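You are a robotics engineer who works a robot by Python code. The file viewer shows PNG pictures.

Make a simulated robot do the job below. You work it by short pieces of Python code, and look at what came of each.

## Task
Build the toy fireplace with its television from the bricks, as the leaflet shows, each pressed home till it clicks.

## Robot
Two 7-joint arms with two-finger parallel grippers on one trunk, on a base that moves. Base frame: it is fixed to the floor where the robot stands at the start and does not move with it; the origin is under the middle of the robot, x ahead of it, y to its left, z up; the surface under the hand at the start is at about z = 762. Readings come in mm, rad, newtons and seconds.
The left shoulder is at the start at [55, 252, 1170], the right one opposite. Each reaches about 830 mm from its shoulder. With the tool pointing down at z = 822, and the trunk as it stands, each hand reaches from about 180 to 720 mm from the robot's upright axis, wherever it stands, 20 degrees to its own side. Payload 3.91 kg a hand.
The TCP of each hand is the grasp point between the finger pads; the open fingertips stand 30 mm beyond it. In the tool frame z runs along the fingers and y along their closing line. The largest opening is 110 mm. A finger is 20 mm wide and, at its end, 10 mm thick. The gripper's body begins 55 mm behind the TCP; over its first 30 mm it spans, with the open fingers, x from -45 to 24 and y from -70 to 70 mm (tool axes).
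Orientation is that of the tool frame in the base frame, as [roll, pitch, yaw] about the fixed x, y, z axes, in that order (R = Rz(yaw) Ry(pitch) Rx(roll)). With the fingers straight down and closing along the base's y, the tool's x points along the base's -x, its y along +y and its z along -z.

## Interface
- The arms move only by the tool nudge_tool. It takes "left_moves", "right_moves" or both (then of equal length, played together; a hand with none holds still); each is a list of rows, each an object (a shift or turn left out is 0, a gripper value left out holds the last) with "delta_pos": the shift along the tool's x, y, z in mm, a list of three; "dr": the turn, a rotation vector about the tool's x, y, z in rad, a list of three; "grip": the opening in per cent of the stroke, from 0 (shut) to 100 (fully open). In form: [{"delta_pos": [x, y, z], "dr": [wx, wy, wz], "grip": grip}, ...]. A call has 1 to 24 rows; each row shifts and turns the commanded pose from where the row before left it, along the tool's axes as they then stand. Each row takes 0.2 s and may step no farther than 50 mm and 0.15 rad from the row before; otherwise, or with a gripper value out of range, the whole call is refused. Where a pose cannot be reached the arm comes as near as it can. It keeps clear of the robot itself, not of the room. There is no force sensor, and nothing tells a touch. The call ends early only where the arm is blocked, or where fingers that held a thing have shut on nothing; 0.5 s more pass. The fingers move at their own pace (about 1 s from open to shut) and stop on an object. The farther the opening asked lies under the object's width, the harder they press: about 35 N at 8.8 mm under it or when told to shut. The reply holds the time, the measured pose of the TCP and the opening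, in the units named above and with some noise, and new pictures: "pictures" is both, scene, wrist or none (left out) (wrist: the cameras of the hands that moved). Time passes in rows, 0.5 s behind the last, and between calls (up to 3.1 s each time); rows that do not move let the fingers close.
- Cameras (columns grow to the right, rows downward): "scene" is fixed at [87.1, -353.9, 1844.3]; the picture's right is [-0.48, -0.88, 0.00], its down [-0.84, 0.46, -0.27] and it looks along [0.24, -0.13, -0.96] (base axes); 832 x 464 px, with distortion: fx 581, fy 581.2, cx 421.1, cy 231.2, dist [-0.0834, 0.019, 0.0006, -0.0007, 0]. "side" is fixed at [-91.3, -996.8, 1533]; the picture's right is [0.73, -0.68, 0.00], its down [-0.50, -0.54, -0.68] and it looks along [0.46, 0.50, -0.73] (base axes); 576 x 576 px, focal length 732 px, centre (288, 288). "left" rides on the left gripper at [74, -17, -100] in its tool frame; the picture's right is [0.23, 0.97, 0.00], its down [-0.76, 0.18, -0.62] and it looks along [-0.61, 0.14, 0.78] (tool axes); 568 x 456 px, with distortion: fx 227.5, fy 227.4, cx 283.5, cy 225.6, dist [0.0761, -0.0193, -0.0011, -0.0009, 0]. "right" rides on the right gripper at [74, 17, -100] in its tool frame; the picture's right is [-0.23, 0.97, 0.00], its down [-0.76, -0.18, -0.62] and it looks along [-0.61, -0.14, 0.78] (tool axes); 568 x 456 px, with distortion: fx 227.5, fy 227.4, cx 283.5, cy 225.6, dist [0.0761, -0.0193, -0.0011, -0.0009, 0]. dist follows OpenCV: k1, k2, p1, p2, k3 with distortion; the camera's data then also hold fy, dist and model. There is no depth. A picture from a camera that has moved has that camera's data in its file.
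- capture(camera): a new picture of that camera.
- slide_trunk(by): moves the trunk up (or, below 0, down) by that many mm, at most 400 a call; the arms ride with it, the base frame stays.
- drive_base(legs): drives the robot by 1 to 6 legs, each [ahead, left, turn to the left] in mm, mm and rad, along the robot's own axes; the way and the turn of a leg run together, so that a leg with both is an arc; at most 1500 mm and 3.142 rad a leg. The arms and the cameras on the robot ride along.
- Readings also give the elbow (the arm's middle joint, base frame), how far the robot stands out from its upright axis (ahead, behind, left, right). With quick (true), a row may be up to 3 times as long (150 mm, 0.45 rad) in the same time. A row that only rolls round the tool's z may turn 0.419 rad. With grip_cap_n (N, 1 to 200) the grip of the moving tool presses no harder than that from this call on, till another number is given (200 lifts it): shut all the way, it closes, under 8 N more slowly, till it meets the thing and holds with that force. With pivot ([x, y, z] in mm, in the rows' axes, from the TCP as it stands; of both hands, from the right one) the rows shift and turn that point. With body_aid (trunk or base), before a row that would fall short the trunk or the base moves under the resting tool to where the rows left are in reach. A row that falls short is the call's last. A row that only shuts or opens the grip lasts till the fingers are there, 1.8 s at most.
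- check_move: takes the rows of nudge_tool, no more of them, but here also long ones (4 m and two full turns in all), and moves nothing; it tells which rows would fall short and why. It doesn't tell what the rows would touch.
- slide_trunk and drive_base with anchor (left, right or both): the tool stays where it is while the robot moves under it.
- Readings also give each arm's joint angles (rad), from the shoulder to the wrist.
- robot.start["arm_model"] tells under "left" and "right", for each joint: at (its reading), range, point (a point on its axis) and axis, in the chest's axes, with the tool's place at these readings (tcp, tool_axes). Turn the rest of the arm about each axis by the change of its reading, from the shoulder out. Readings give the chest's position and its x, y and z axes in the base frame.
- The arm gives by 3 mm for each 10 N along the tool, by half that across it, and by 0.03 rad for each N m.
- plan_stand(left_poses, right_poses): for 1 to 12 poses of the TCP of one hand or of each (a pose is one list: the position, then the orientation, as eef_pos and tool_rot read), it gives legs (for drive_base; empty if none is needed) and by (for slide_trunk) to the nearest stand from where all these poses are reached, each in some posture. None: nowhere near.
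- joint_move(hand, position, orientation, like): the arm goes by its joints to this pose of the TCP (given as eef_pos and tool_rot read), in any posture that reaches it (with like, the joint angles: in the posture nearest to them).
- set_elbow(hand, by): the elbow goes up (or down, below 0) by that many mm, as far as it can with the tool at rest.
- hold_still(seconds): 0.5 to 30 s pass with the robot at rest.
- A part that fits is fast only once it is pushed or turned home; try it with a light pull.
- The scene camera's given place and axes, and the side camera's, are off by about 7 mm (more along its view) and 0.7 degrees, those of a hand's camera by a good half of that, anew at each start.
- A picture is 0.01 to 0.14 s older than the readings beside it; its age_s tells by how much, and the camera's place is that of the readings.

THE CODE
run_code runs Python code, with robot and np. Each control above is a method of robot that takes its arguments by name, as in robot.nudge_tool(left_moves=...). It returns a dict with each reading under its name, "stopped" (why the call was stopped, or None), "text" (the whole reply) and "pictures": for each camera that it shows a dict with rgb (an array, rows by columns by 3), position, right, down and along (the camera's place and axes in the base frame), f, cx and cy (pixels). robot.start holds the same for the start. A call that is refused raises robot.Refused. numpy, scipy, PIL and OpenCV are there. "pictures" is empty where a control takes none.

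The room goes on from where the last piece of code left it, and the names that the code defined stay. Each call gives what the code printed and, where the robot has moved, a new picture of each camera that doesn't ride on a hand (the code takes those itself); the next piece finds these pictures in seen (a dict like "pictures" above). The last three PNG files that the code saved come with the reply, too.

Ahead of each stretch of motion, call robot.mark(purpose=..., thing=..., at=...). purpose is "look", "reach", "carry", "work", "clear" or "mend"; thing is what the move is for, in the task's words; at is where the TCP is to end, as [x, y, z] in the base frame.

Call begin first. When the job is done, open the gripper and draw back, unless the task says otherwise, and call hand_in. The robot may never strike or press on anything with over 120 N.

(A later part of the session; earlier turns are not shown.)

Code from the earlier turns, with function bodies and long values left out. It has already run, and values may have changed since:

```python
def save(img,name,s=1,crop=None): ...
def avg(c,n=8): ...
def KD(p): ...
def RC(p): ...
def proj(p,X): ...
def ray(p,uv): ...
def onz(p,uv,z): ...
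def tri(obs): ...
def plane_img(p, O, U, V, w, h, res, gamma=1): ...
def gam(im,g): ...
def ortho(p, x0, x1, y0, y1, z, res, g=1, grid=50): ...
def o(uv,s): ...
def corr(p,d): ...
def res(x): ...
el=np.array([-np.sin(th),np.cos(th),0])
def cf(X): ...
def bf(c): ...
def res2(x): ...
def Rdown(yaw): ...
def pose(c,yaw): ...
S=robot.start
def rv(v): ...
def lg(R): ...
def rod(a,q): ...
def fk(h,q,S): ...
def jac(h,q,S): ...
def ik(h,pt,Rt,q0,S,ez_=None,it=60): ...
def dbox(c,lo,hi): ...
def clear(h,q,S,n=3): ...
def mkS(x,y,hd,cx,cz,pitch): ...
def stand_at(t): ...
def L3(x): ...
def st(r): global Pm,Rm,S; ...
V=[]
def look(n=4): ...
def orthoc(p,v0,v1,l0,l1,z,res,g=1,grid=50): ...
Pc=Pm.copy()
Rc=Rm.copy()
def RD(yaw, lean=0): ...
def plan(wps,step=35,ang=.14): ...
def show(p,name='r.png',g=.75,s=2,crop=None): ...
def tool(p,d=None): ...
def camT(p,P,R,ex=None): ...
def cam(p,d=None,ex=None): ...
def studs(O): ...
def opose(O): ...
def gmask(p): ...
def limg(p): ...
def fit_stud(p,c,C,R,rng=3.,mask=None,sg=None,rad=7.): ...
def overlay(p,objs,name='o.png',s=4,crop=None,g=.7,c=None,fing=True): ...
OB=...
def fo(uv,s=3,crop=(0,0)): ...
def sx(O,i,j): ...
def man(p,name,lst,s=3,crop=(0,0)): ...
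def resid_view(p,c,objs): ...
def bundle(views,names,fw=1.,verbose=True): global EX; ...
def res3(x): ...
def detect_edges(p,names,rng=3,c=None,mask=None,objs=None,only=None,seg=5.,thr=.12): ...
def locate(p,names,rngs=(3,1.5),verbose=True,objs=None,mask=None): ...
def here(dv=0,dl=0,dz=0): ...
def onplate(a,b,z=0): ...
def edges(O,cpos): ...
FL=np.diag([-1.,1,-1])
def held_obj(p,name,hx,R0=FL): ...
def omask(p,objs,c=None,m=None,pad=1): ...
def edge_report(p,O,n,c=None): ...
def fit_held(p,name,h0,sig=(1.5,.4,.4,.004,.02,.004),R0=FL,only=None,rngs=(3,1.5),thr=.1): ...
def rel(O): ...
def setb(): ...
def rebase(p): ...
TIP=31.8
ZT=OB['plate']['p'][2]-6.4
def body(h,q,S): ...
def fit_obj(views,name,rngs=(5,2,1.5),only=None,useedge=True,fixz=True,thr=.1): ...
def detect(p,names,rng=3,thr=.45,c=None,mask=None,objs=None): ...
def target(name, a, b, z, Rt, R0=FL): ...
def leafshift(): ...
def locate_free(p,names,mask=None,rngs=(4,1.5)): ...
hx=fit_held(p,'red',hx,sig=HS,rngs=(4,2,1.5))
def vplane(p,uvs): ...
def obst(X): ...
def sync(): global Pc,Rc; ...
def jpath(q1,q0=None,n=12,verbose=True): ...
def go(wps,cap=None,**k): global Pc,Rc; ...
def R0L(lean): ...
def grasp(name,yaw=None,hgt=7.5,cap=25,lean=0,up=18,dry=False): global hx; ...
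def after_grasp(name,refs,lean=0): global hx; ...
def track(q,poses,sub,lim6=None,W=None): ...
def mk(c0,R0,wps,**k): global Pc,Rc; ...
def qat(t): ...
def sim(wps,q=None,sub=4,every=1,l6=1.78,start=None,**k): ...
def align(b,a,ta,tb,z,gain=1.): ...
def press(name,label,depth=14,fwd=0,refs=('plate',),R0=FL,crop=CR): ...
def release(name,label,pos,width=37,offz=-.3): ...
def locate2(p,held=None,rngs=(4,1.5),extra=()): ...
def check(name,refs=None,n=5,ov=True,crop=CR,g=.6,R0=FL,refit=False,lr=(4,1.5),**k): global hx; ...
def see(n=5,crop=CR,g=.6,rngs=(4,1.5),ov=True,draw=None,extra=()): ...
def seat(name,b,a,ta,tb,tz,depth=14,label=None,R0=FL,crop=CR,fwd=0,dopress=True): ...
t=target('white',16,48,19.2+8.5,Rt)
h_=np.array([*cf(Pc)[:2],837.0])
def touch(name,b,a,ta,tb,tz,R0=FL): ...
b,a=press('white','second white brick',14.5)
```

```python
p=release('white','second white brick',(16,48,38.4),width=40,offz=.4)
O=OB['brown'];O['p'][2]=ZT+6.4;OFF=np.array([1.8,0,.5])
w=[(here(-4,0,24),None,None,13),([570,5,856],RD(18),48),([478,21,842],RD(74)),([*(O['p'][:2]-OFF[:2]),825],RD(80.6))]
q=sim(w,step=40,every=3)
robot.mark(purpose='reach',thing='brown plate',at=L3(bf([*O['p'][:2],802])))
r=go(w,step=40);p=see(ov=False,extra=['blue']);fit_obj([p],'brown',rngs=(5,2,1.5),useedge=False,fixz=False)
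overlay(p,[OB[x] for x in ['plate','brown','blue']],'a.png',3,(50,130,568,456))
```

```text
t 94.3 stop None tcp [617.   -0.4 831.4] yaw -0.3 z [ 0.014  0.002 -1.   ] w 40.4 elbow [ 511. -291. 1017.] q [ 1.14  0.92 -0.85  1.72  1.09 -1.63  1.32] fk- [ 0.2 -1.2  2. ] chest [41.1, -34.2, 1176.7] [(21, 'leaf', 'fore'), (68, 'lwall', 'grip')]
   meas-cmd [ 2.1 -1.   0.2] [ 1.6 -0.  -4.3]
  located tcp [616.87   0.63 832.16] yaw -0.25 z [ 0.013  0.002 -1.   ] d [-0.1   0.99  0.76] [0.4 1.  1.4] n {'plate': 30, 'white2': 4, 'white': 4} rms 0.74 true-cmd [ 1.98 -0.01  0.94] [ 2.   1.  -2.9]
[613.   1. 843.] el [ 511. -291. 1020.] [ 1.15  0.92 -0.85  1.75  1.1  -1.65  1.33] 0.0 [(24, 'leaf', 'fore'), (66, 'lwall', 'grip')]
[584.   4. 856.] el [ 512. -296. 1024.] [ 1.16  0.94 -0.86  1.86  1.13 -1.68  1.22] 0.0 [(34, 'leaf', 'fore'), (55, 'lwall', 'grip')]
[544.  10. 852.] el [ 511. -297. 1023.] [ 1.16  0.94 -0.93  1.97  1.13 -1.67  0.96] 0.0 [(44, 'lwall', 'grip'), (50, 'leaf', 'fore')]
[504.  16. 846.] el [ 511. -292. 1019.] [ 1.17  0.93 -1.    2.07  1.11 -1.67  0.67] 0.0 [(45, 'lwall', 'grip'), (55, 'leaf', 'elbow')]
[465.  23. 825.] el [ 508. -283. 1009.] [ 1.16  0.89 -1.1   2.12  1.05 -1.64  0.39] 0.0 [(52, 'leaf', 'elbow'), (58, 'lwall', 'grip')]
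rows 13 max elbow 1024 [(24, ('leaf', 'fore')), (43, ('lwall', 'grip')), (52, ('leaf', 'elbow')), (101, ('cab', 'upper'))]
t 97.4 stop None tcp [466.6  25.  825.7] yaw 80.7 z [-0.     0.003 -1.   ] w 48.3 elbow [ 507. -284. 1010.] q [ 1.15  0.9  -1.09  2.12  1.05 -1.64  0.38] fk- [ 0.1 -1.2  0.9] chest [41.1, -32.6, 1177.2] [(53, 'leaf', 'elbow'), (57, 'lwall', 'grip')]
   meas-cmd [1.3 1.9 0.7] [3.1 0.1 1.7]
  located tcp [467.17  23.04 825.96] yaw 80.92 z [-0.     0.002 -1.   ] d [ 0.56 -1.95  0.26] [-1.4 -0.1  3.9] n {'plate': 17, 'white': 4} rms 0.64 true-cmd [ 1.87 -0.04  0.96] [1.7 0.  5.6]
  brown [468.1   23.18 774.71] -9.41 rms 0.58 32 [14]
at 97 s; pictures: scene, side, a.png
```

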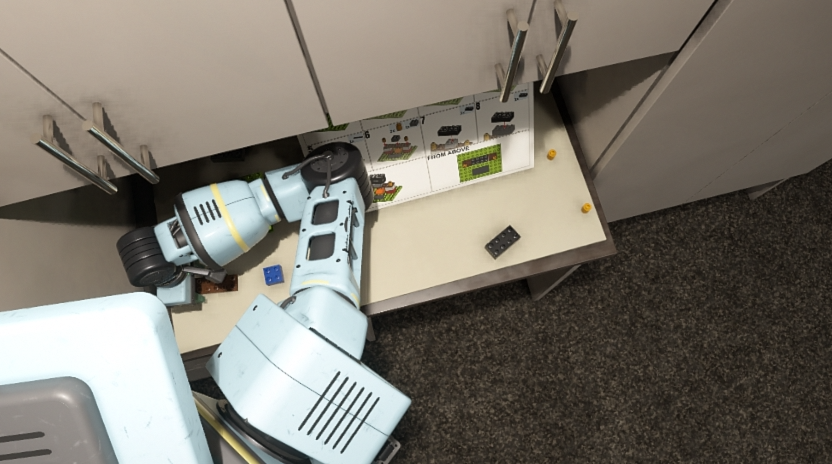

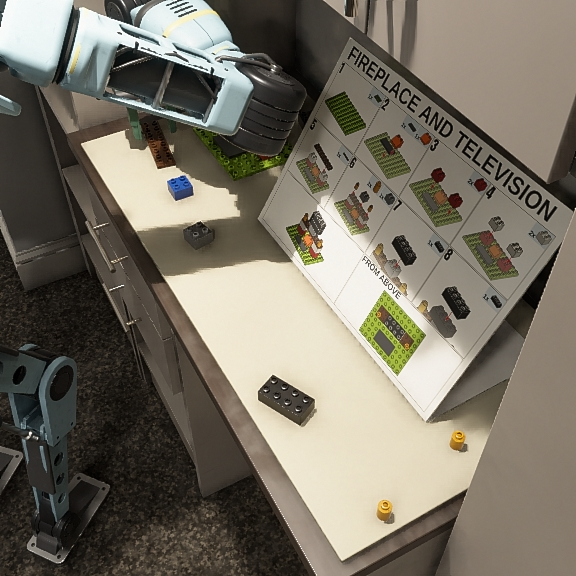

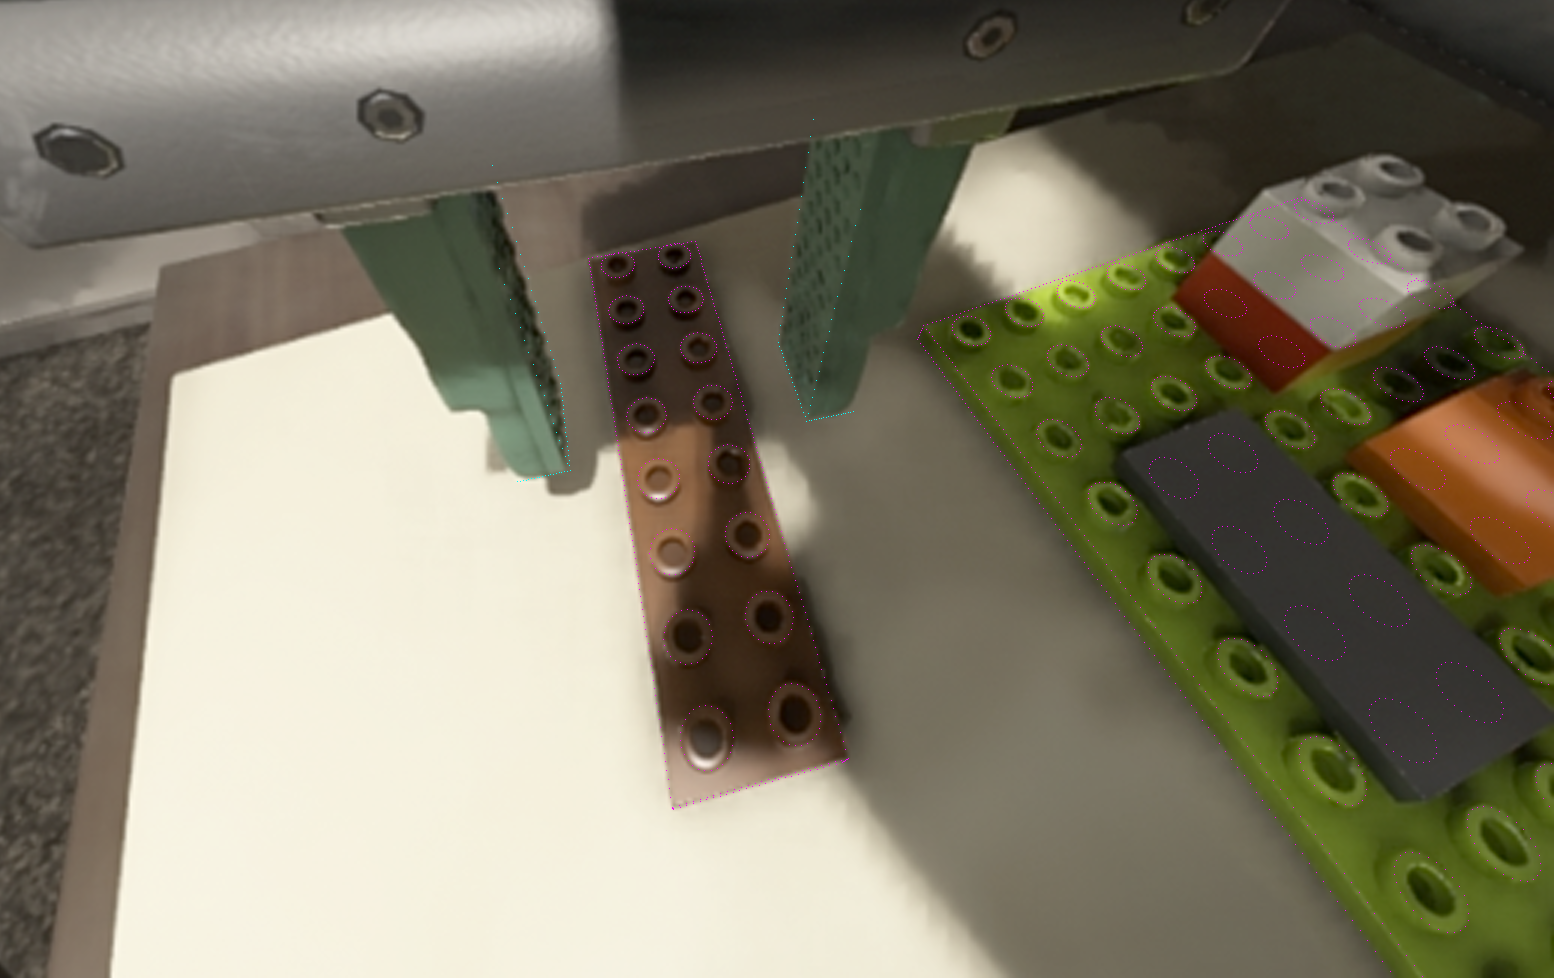

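```python
OFF=np.array([1.85,0,.8]);RB=FL@rv([0,0,-np.pi/2])
grasp('brown',yaw=OB['brown']['yaw']+90-.1,hgt=.7)
p=look(5);locate2(p,lambda p:held_obj(p,'brown',hx,RB));P,R=tool(p);print('tip',P[2]-TIP-ZT)
hx[:3]=R.T@(np.r_[OB['brown']['p'][:2],ZT+6.4]-P);hx[1]=.15
hx=fit_held(p,'brown',hx,sig=(1,.5,.5,.004,.01,.006),R0=RB,rngs=(3,1.5),only=['t']);CB=(130,170,450,440);overlay(p,[held_obj(p,'brown',hx,RB)],'a.png',5,CB)
```

```text
t 100.0 stop None tcp [467.5  24.1 802. ] yaw 80.6 z [ 0.001  0.001 -1.   ] w 31.0 elbow [ 501. -282. 1002.] q [ 1.12  0.88 -1.12  2.08  1.   -1.59  0.36] fk- [-0.1 -0.3  0.3] chest [41.0, -32.6, 1177.2] [(53, 'leaf', 'elbow'), (57, 'lwall', 'grip')]
   meas-cmd [1.3 0.9 1.5] [ 0.9 -0.7  3. ]
  located tcp [467.98  22.91 802.24] yaw 80.63 z [ 0.001  0.001 -1.   ] d [ 0.44 -1.18  0.24] [ 0.2 -0.4  0.9] n {'plate': 10, 'white': 1} rms 0.42 true-cmd [ 1.73 -0.27  1.78] [ 1.1 -1.1  4. ]
tip 1.6845264280838137
  held [-0.05  0.17 26.8 ] [ 1.4  2.8 -0.6] sd [0.06 0.04 0.14] [3.6 2.7 0.8] studs [[0.5, -0.1], [0.5, 0.0], [0.1, -0.5], [-0.0, -0.4], [-0.0, 0.1], [0.1, 0.1], [0.1, 0.0], [-0.1, 0.3], [-0.0, -0.1], [0.0, 0.2], [0.1, -0.5], [0.4, -0.6], [0.0, 0.1], [-0.1, 0.1], [-0.1, 0.0], [-0.1, 0.3]]
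  edges {'t0': [-0.4, -0.4, 1.4, -0.6, -0.6], 't1': [-0.2, 0.1, -0.2, -0.0, -0.0, -0.0, -0.0, -0.1, -0.1, -0.1, -0.1, 0.1], 't2': [0.4, -0.1, -0.1, -0.1, -0.2], 't3': [-0.3, 0.4, 0.3, 0.5, 0.4, 0.0, 0.0, 0.0, 0.4, 0.4, -0.9, -0.6, -0.4, -0.5, -0.3]}
at 100 s; pictures: scene, side, a.png
```

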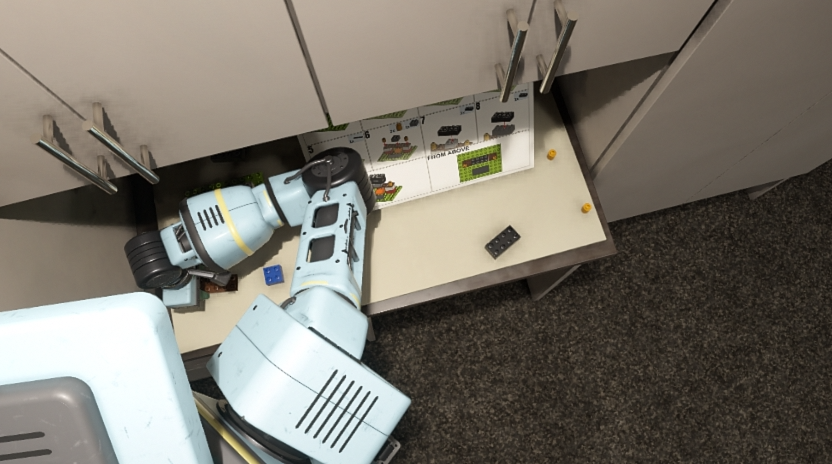

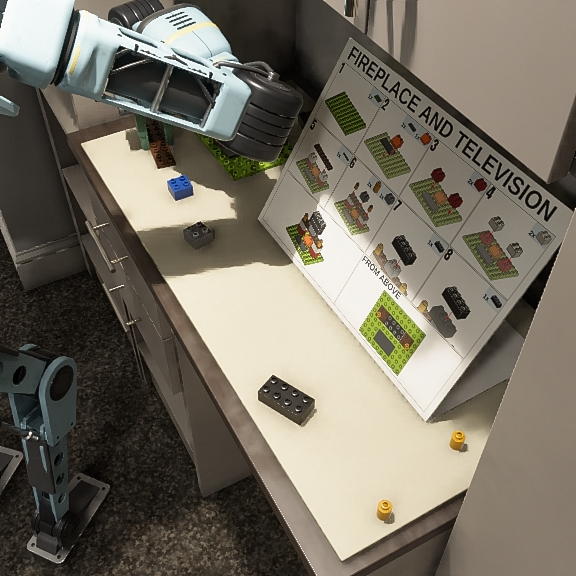

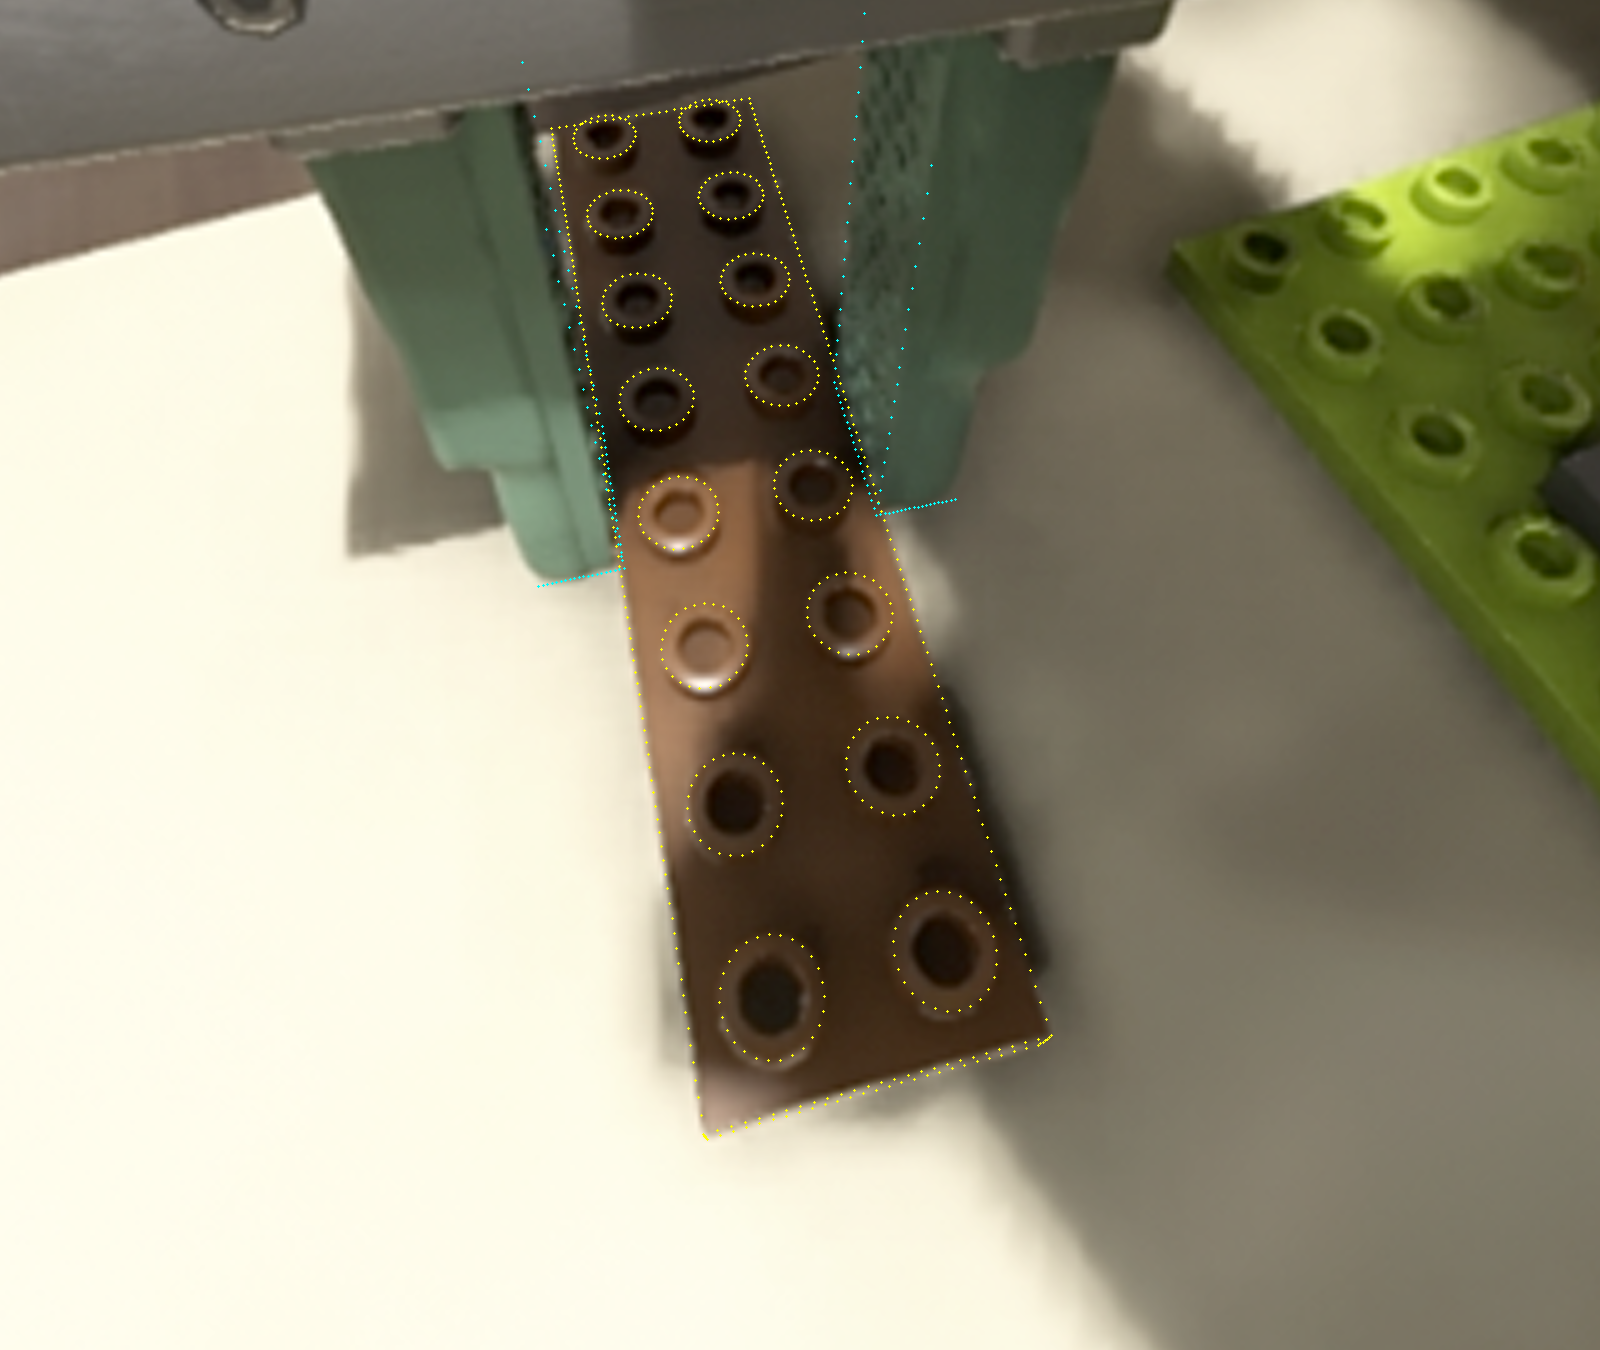

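View /workdir/runs/start0/leaf.png

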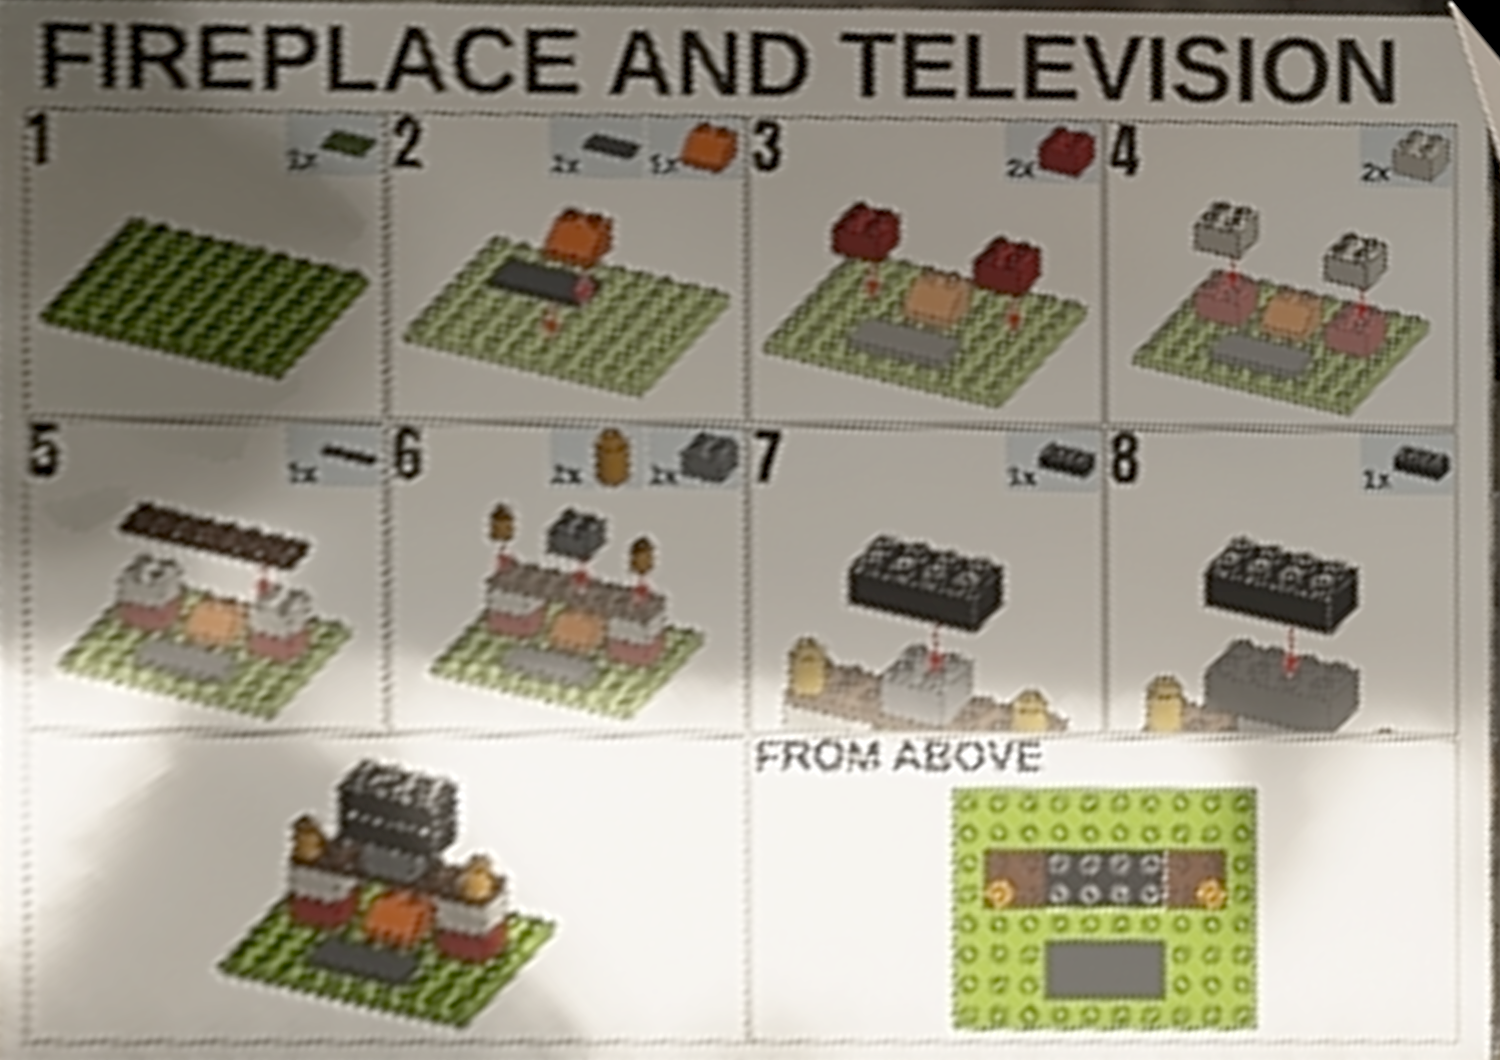

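View /workdir/runs/start0/a.png

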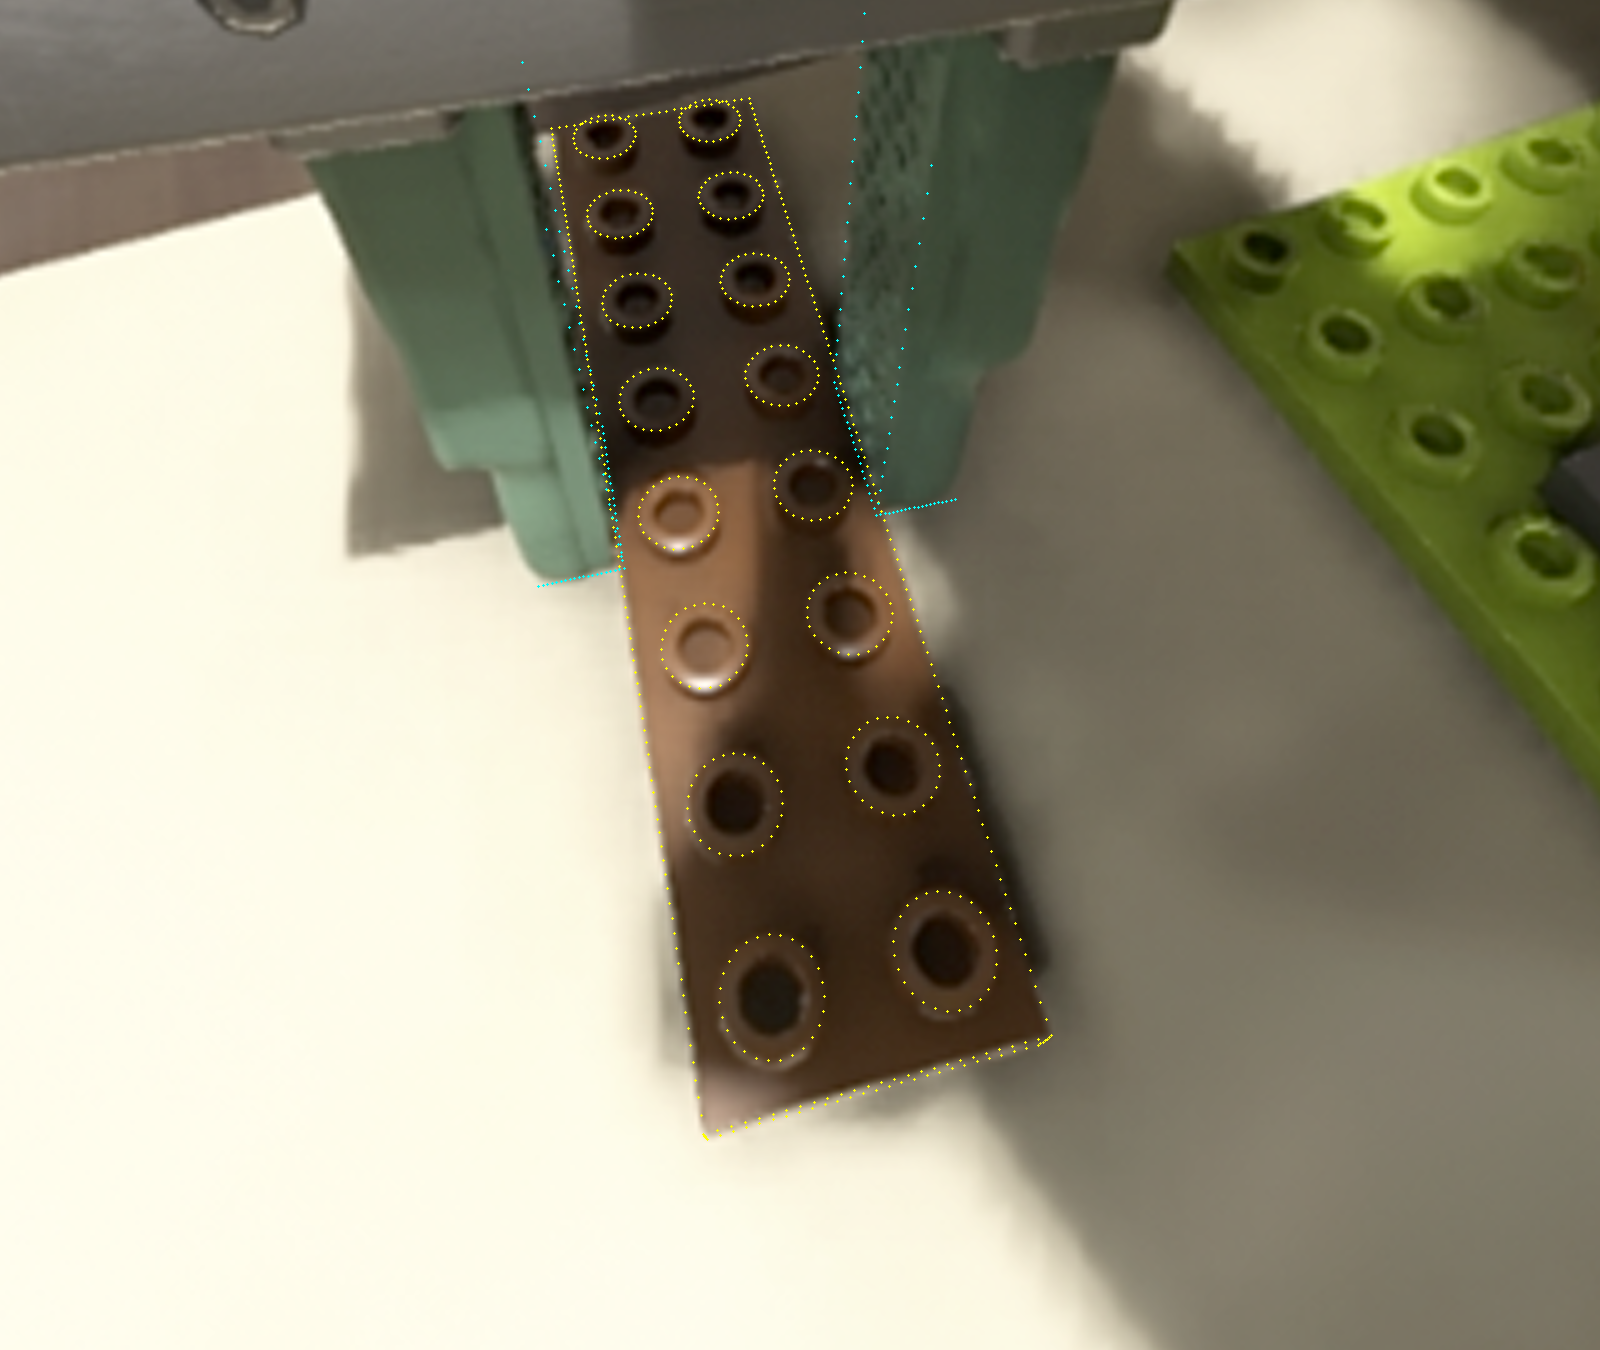

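```python
import inspect
import os
print(cf(Pc).round(1), cf(Pm).round(1), np.round(S['right_joint angles'],2))
OFF=np.array([1.75,-.2,1.3])
Rt=RD(90);t=target('brown',16,0,38.4+8.5,Rt,RB);print(t)
w=[(here(0,0,25),None,None,25),(here(10,-5,60),RD(82),None,35),([t[0]-50,t[1]+25,t[2]+18],RD(87.5)),(t+[-8,3,14],Rt),(t,Rt,None,12),(t,None),(t,None)]
sim(w)
save(robot.capture(camera='scene')['pictures']['scene']['rgb'],'sc.png',2)
save(robot.capture(camera='side')['pictures']['side']['rgb'],'sd.png',2)
```

```text
[466.2  23.2 800.5] [467.5  24.1 802. ] [ 1.12  0.88 -1.12  2.08  1.   -1.59  0.36]
[616.536 -47.274 853.956]
[466.  23. 825.] el [ 506. -283. 1009.] [ 1.15  0.9  -1.09  2.12  1.05 -1.64  0.38] 0.0 [(53, 'leaf', 'elbow'), (57, 'lwall', 'grip')]
[471.  21. 843.] el [ 510. -285. 1017.] [ 1.17  0.91 -1.07  2.14  1.09 -1.67  0.37] 0.0 [(54, 'leaf', 'elbow'), (61, 'lwall', 'grip')]
[476.  18. 860.] el [ 514. -287. 1026.] [ 1.2   0.93 -1.05  2.16  1.13 -1.69  0.35] 0.0 [(55, 'leaf', 'elbow'), (64, 'lwall', 'grip')]
[506.   5. 864.] el [ 515. -303. 1039.] [ 1.21  0.99 -1.02  2.11  1.17 -1.66  0.23] 0.0 [(60, 'leaf', 'elbow'), (80, 'lwall', 'grip')]
[536.  -9. 868.] el [ 515. -317. 1050.] [ 1.22  1.04 -1.    2.05  1.2  -1.63  0.1 ] 0.0 [(63, 'leaf', 'fore'), (83, 'cab', 'upper')]
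[567. -22. 872.] el [ 515. -327. 1060.] [ 1.23  1.08 -0.99  1.98  1.23 -1.61 -0.03] 0.0 [(51, 'leaf', 'fore'), (77, 'cab', 'upper')]
[588. -33. 870.] el [ 514. -333. 1065.] [ 1.24  1.11 -0.98  1.92  1.25 -1.58 -0.13] 0.0 [(40, 'leaf', 'fore'), (74, 'cab', 'elbow')]
[609. -44. 868.] el [ 513. -338. 1069.] [ 1.24  1.12 -0.98  1.86  1.26 -1.56 -0.22] 0.0 [(29, 'leaf', 'fore'), (70, 'cab', 'elbow')]
[613. -46. 861.] el [ 513. -337. 1067.] [ 1.23  1.12 -0.98  1.84  1.25 -1.55 -0.24] 0.0 [(24, 'leaf', 'fore'), (72, 'cab', 'elbow')]
[617. -47. 854.] el [ 512. -337. 1065.] [ 1.22  1.12 -0.99  1.82  1.24 -1.53 -0.25] 0.0 [(20, 'leaf', 'fore'), (74, 'cab', 'elbow')]
[617. -47. 854.] el [ 512. -337. 1065.] [ 1.22  1.12 -0.99  1.82  1.24 -1.53 -0.25] 0.0 [(20, 'leaf', 'fore'), (74, 'cab', 'elbow')]
[617. -47. 854.] el [ 512. -337. 1065.] [ 1.22  1.12 -0.99  1.82  1.24 -1.53 -0.25] 0.0 [(20, 'leaf', 'fore'), (74, 'cab', 'elbow')]
rows 12 max elbow 1069 [(20, ('leaf', 'fore')), (53, ('leaf', 'elbow')), (57, ('lwall', 'grip')), (70, ('cab', 'elbow'))]
at 100 s; pictures: sc.png, sd.png
```

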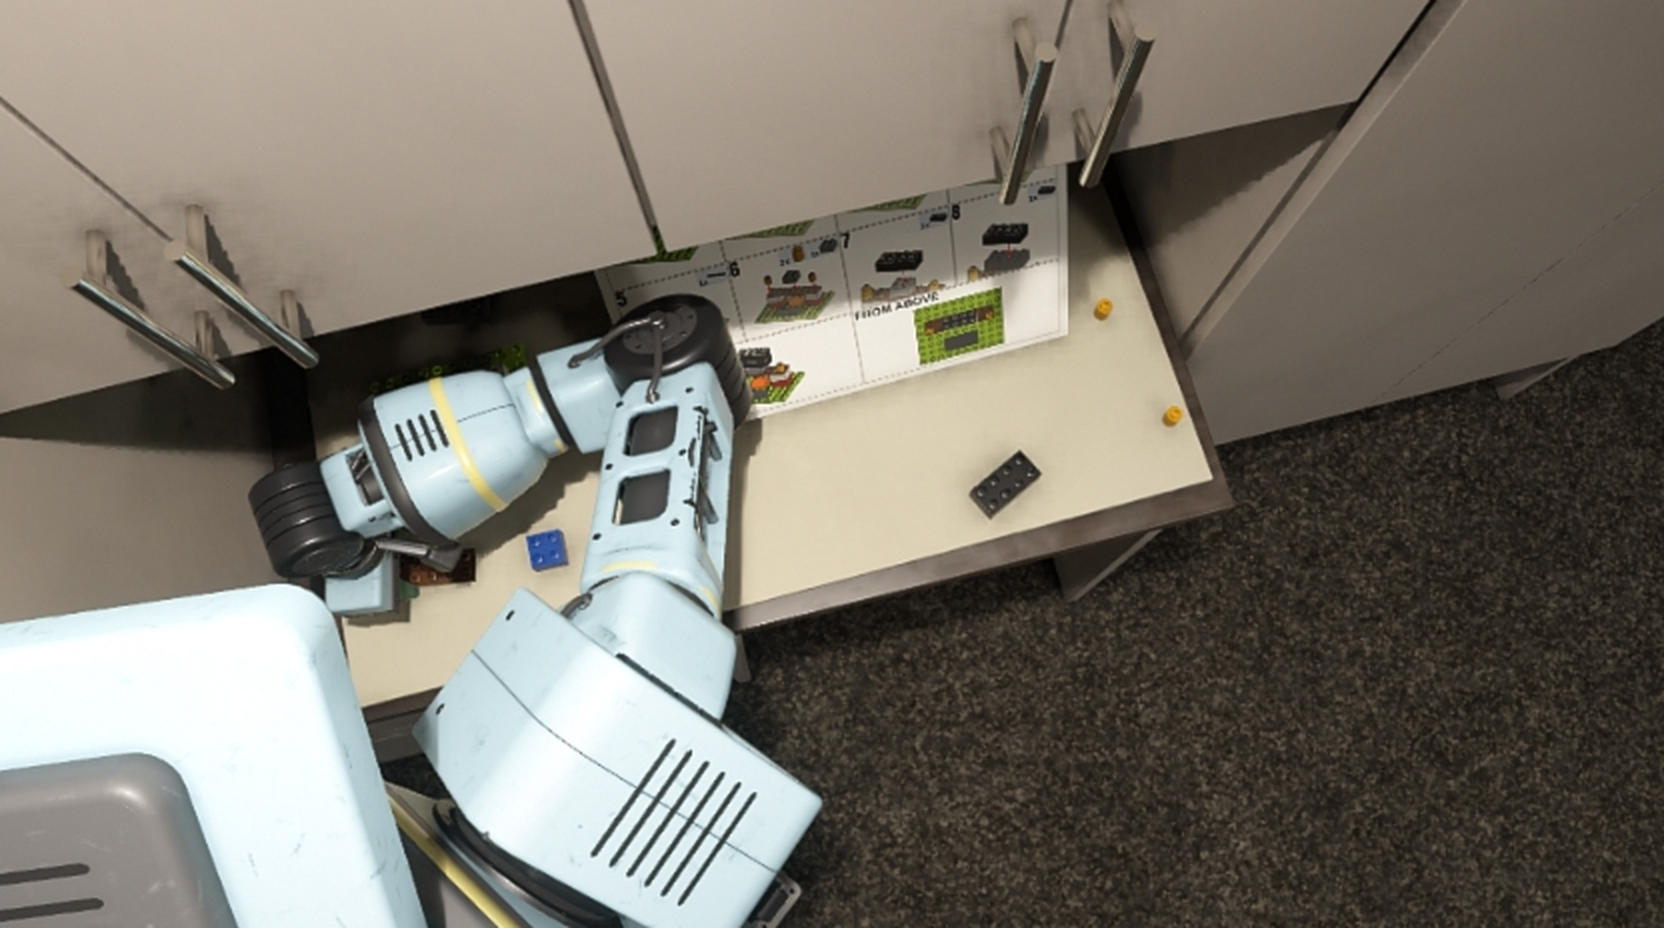

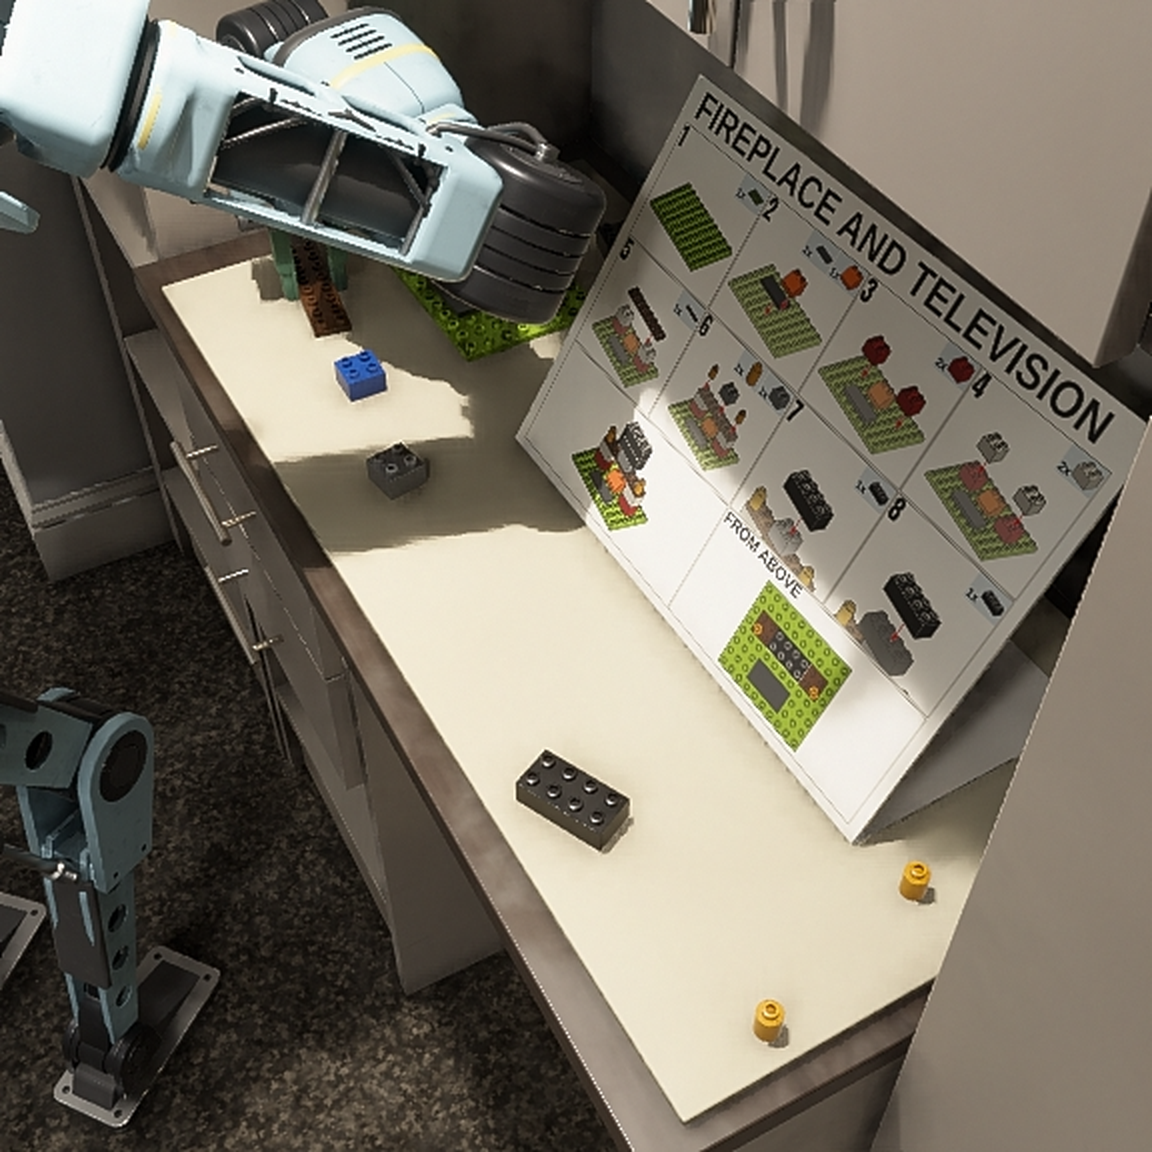

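```python
robot.mark(purpose='carry',thing='brown 2x8 plate (mantel)',at=L3(bf(t+[0,0,-8.5])))
go(w,cap=200)
b,a=check('brown',R0=RB,refit=True,lr=(6,2,1.5),crop=(90,150,490,456));leafshift()
```

```text
t 102.5 stop None tcp [617.  -46.8 856.1] yaw 89.6 z [-0.001 -0.002 -1.   ] w 30.7 elbow [ 512. -337. 1062.] q [ 1.21  1.11 -0.96  1.82  1.24 -1.55 -0.25] fk- [-0.2 -0.4  0.5] chest [41.1, -32.6, 1177.2] [(20, 'leaf', 'fore'), (76, 'cab', 'upper')]
   meas-cmd [0.5 0.5 2.1] [-2.   0.6 -6.4]
  located tcp [617.99 -46.98 856.27] yaw 89.75 z [-0.001 -0.002 -1.   ] d [ 0.95 -0.17  0.17] [-0.1  0.6  2. ] n {'plate': 18} rms 0.66 true-cmd [1.45 0.3  2.31] [-2.1  1.2 -4.4]
  held [-0.14  0.23 26.91] [ 1.7 -1.3 -1.3] sd [0.05 0.04 0.11] [1.9 1.9 0.9] studs [[0.5, -0.5], [0.4, -0.1], [0.5, -0.4], [-0.1, -0.4], [0.0, 0.1], [1.3, -0.6], [0.8, -0.3], [0.1, 1.4], [0.0, -0.1], [-0.2, -0.0], [-0.2, -0.1], [0.0, -0.1], [-0.1, 0.1], [-0.2, 0.3], [-0.2, 0.0], [-0.2, 0.4]]
  edges {'t0': [-0.2, -0.3, -0.4, 0.3, -0.1], 't1': [-0.3, -0.2, -0.2, -0.3, -0.2, -0.2, -0.3, -0.2, -0.0], 't2': [0.1, 0.2, 0.2, 0.2, 0.1], 'b2': [-0.9, -0.9, -0.8, -0.8, -0.9], 't3': [-0.0, 0.9, 0.7, -0.2, -0.4, -0.2, -0.3, -0.4, 0.2, -0.2, 0.0, -0.2, 0.1, -0.3, -0.1, 0.0, -0.1]}
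  bottom centre on plate [15.61  0.55 47.8 ] rot deg [-0.05 -0.03 -0.18]
  leaflet shift [(0, 0, 0.887), (0, 0, 0.997), (0, 0, 0.998)]
at 103 s; pictures: scene, side, a.png
```

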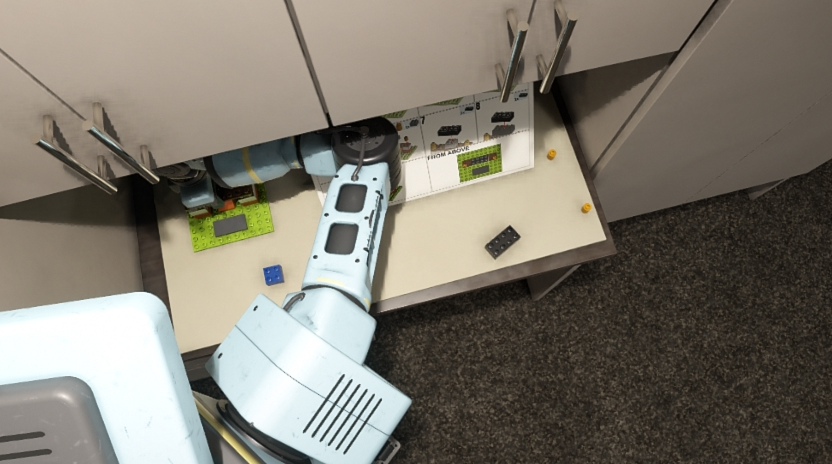

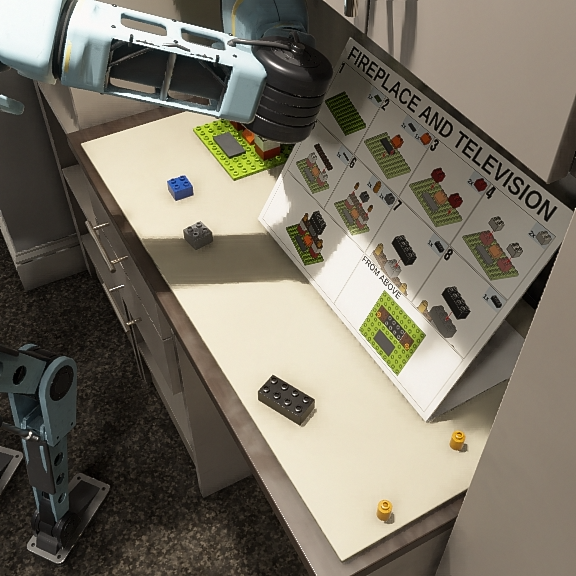

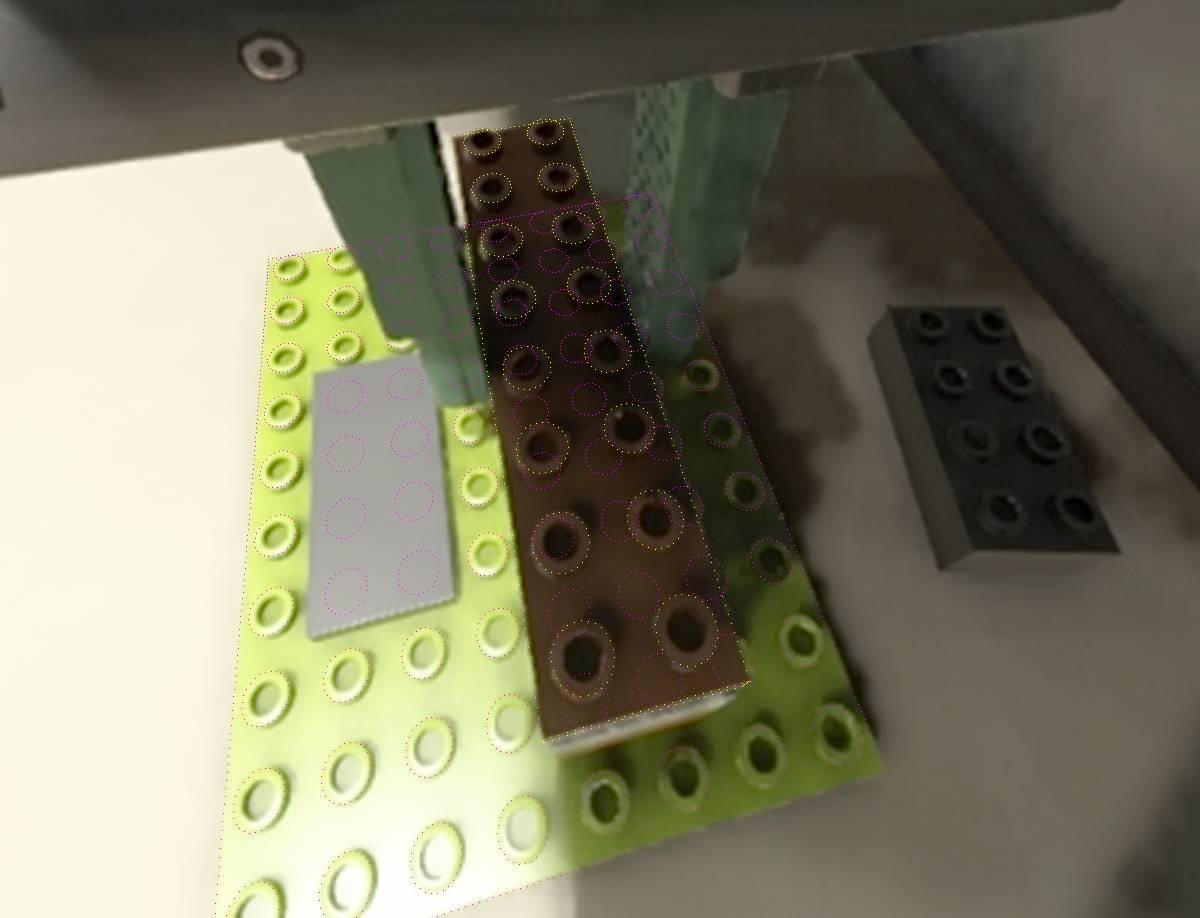

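```python
OB['blk2']['p']=np.array([724.,-68,ZT+19.2]);vb=V[-1]
fit_obj([vb],'blk2',rngs=(9,4,2,1.5));overlay(vb,[OB['blk2']],'b.png',6,(360,220,500,360),fing=False)
w=align(b,a,16,0,38.4+5.6,.9);go([w]);b,a=check('brown',R0=RB,ov=False)
```

```text
blk2 [721.42 -68.67 787.95] -12.66 rms 0.51 71 [8]
t 103.2 stop None tcp [618.4 -48.3 852.9] yaw 90.3 z [-0.001 -0.003 -1.   ] w 30.7 elbow [ 514. -337. 1061.] q [ 1.2   1.11 -0.96  1.82  1.23 -1.54 -0.26] fk- [-0.3  0.5  0.4] chest [41.1, -32.6, 1177.2] [(19, 'leaf', 'fore'), (77, 'cab', 'upper')]
   meas-cmd [ 1.5 -0.6  2.7] [-3.   0.6  3.7]
  located tcp [618.97 -48.26 852.55] yaw 90.34 z [-0.001 -0.003 -1.   ] d [ 0.55  0.07 -0.35] [0.  0.6 0.4] n {'plate': 19} rms 0.69 true-cmd [ 2.08 -0.49  2.4 ] [-3.   1.2  4.1]
  bottom centre on plate [16.6  -0.76 44.08] rot deg [-0.1  -0.03  0.42]
at 103 s; pictures: scene, side, b.png
```

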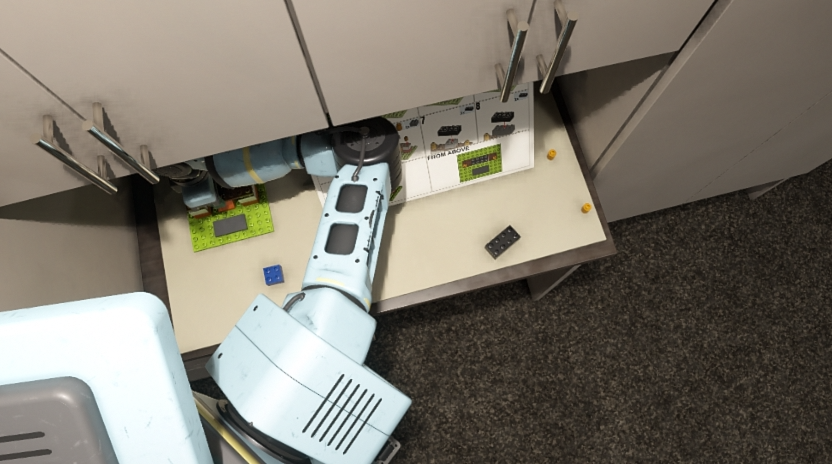

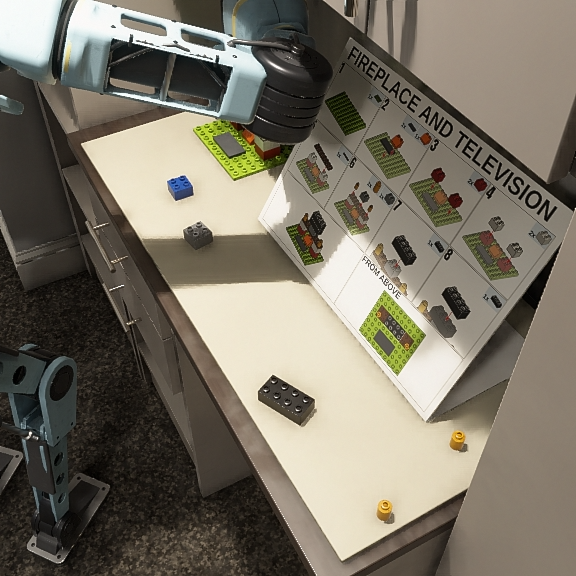

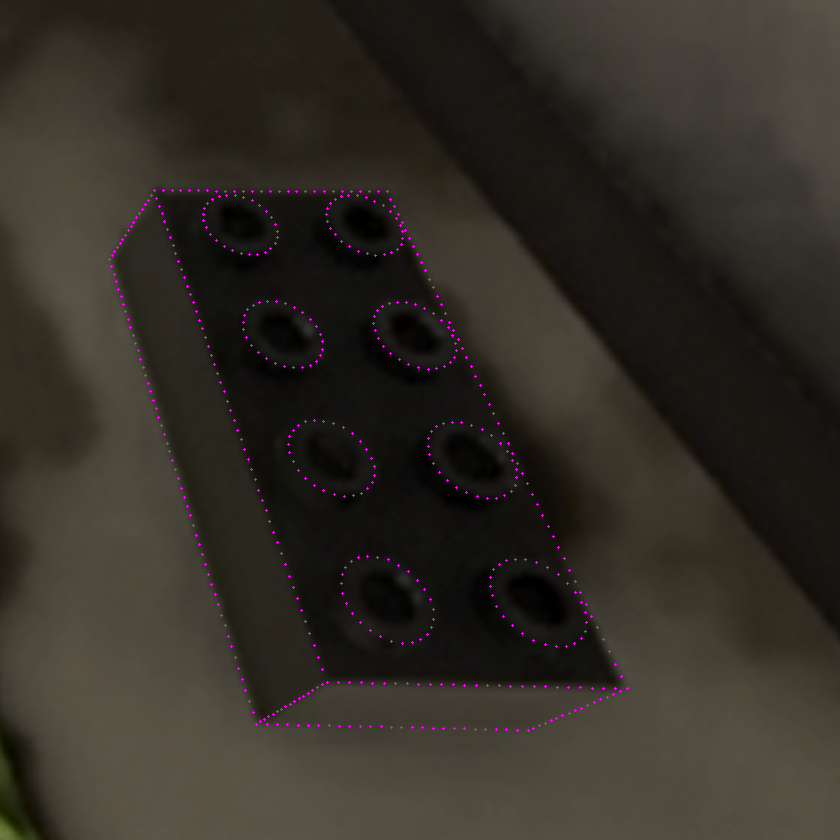

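```python
b,a=touch('brown',b,a,16,0,38.4,RB)
```

```text
t 103.9 stop None tcp [616.7 -47.3 850.7] yaw 90.0 z [ 0.003 -0.001 -1.   ] w 30.7 elbow [ 510. -334. 1060.] q [ 1.2   1.11 -0.96  1.81  1.23 -1.54 -0.26] fk- [ 0.9 -0.  -0.1] chest [40.6, -32.8, 1177.3] [(18, 'leaf', 'fore'), (78, 'cab', 'upper')]
   meas-cmd [ 0.3 -0.1  3.7] [-1.  -2.6 -2.3]
  located tcp [618.1  -47.45 850.37] yaw 89.92 z [ 0.003 -0.001 -1.   ] d [ 1.36 -0.16 -0.33] [-0.1  0.  -0.9] n {'plate': 18} rms 0.66 true-cmd [ 1.68 -0.29  3.4 ] [-1.1 -2.5 -3.2]
  bottom centre on plate [15.84  0.11 41.9 ] rot deg [ 0.01 -0.24 -0.  ]
at 104 s; pictures: scene, side
```

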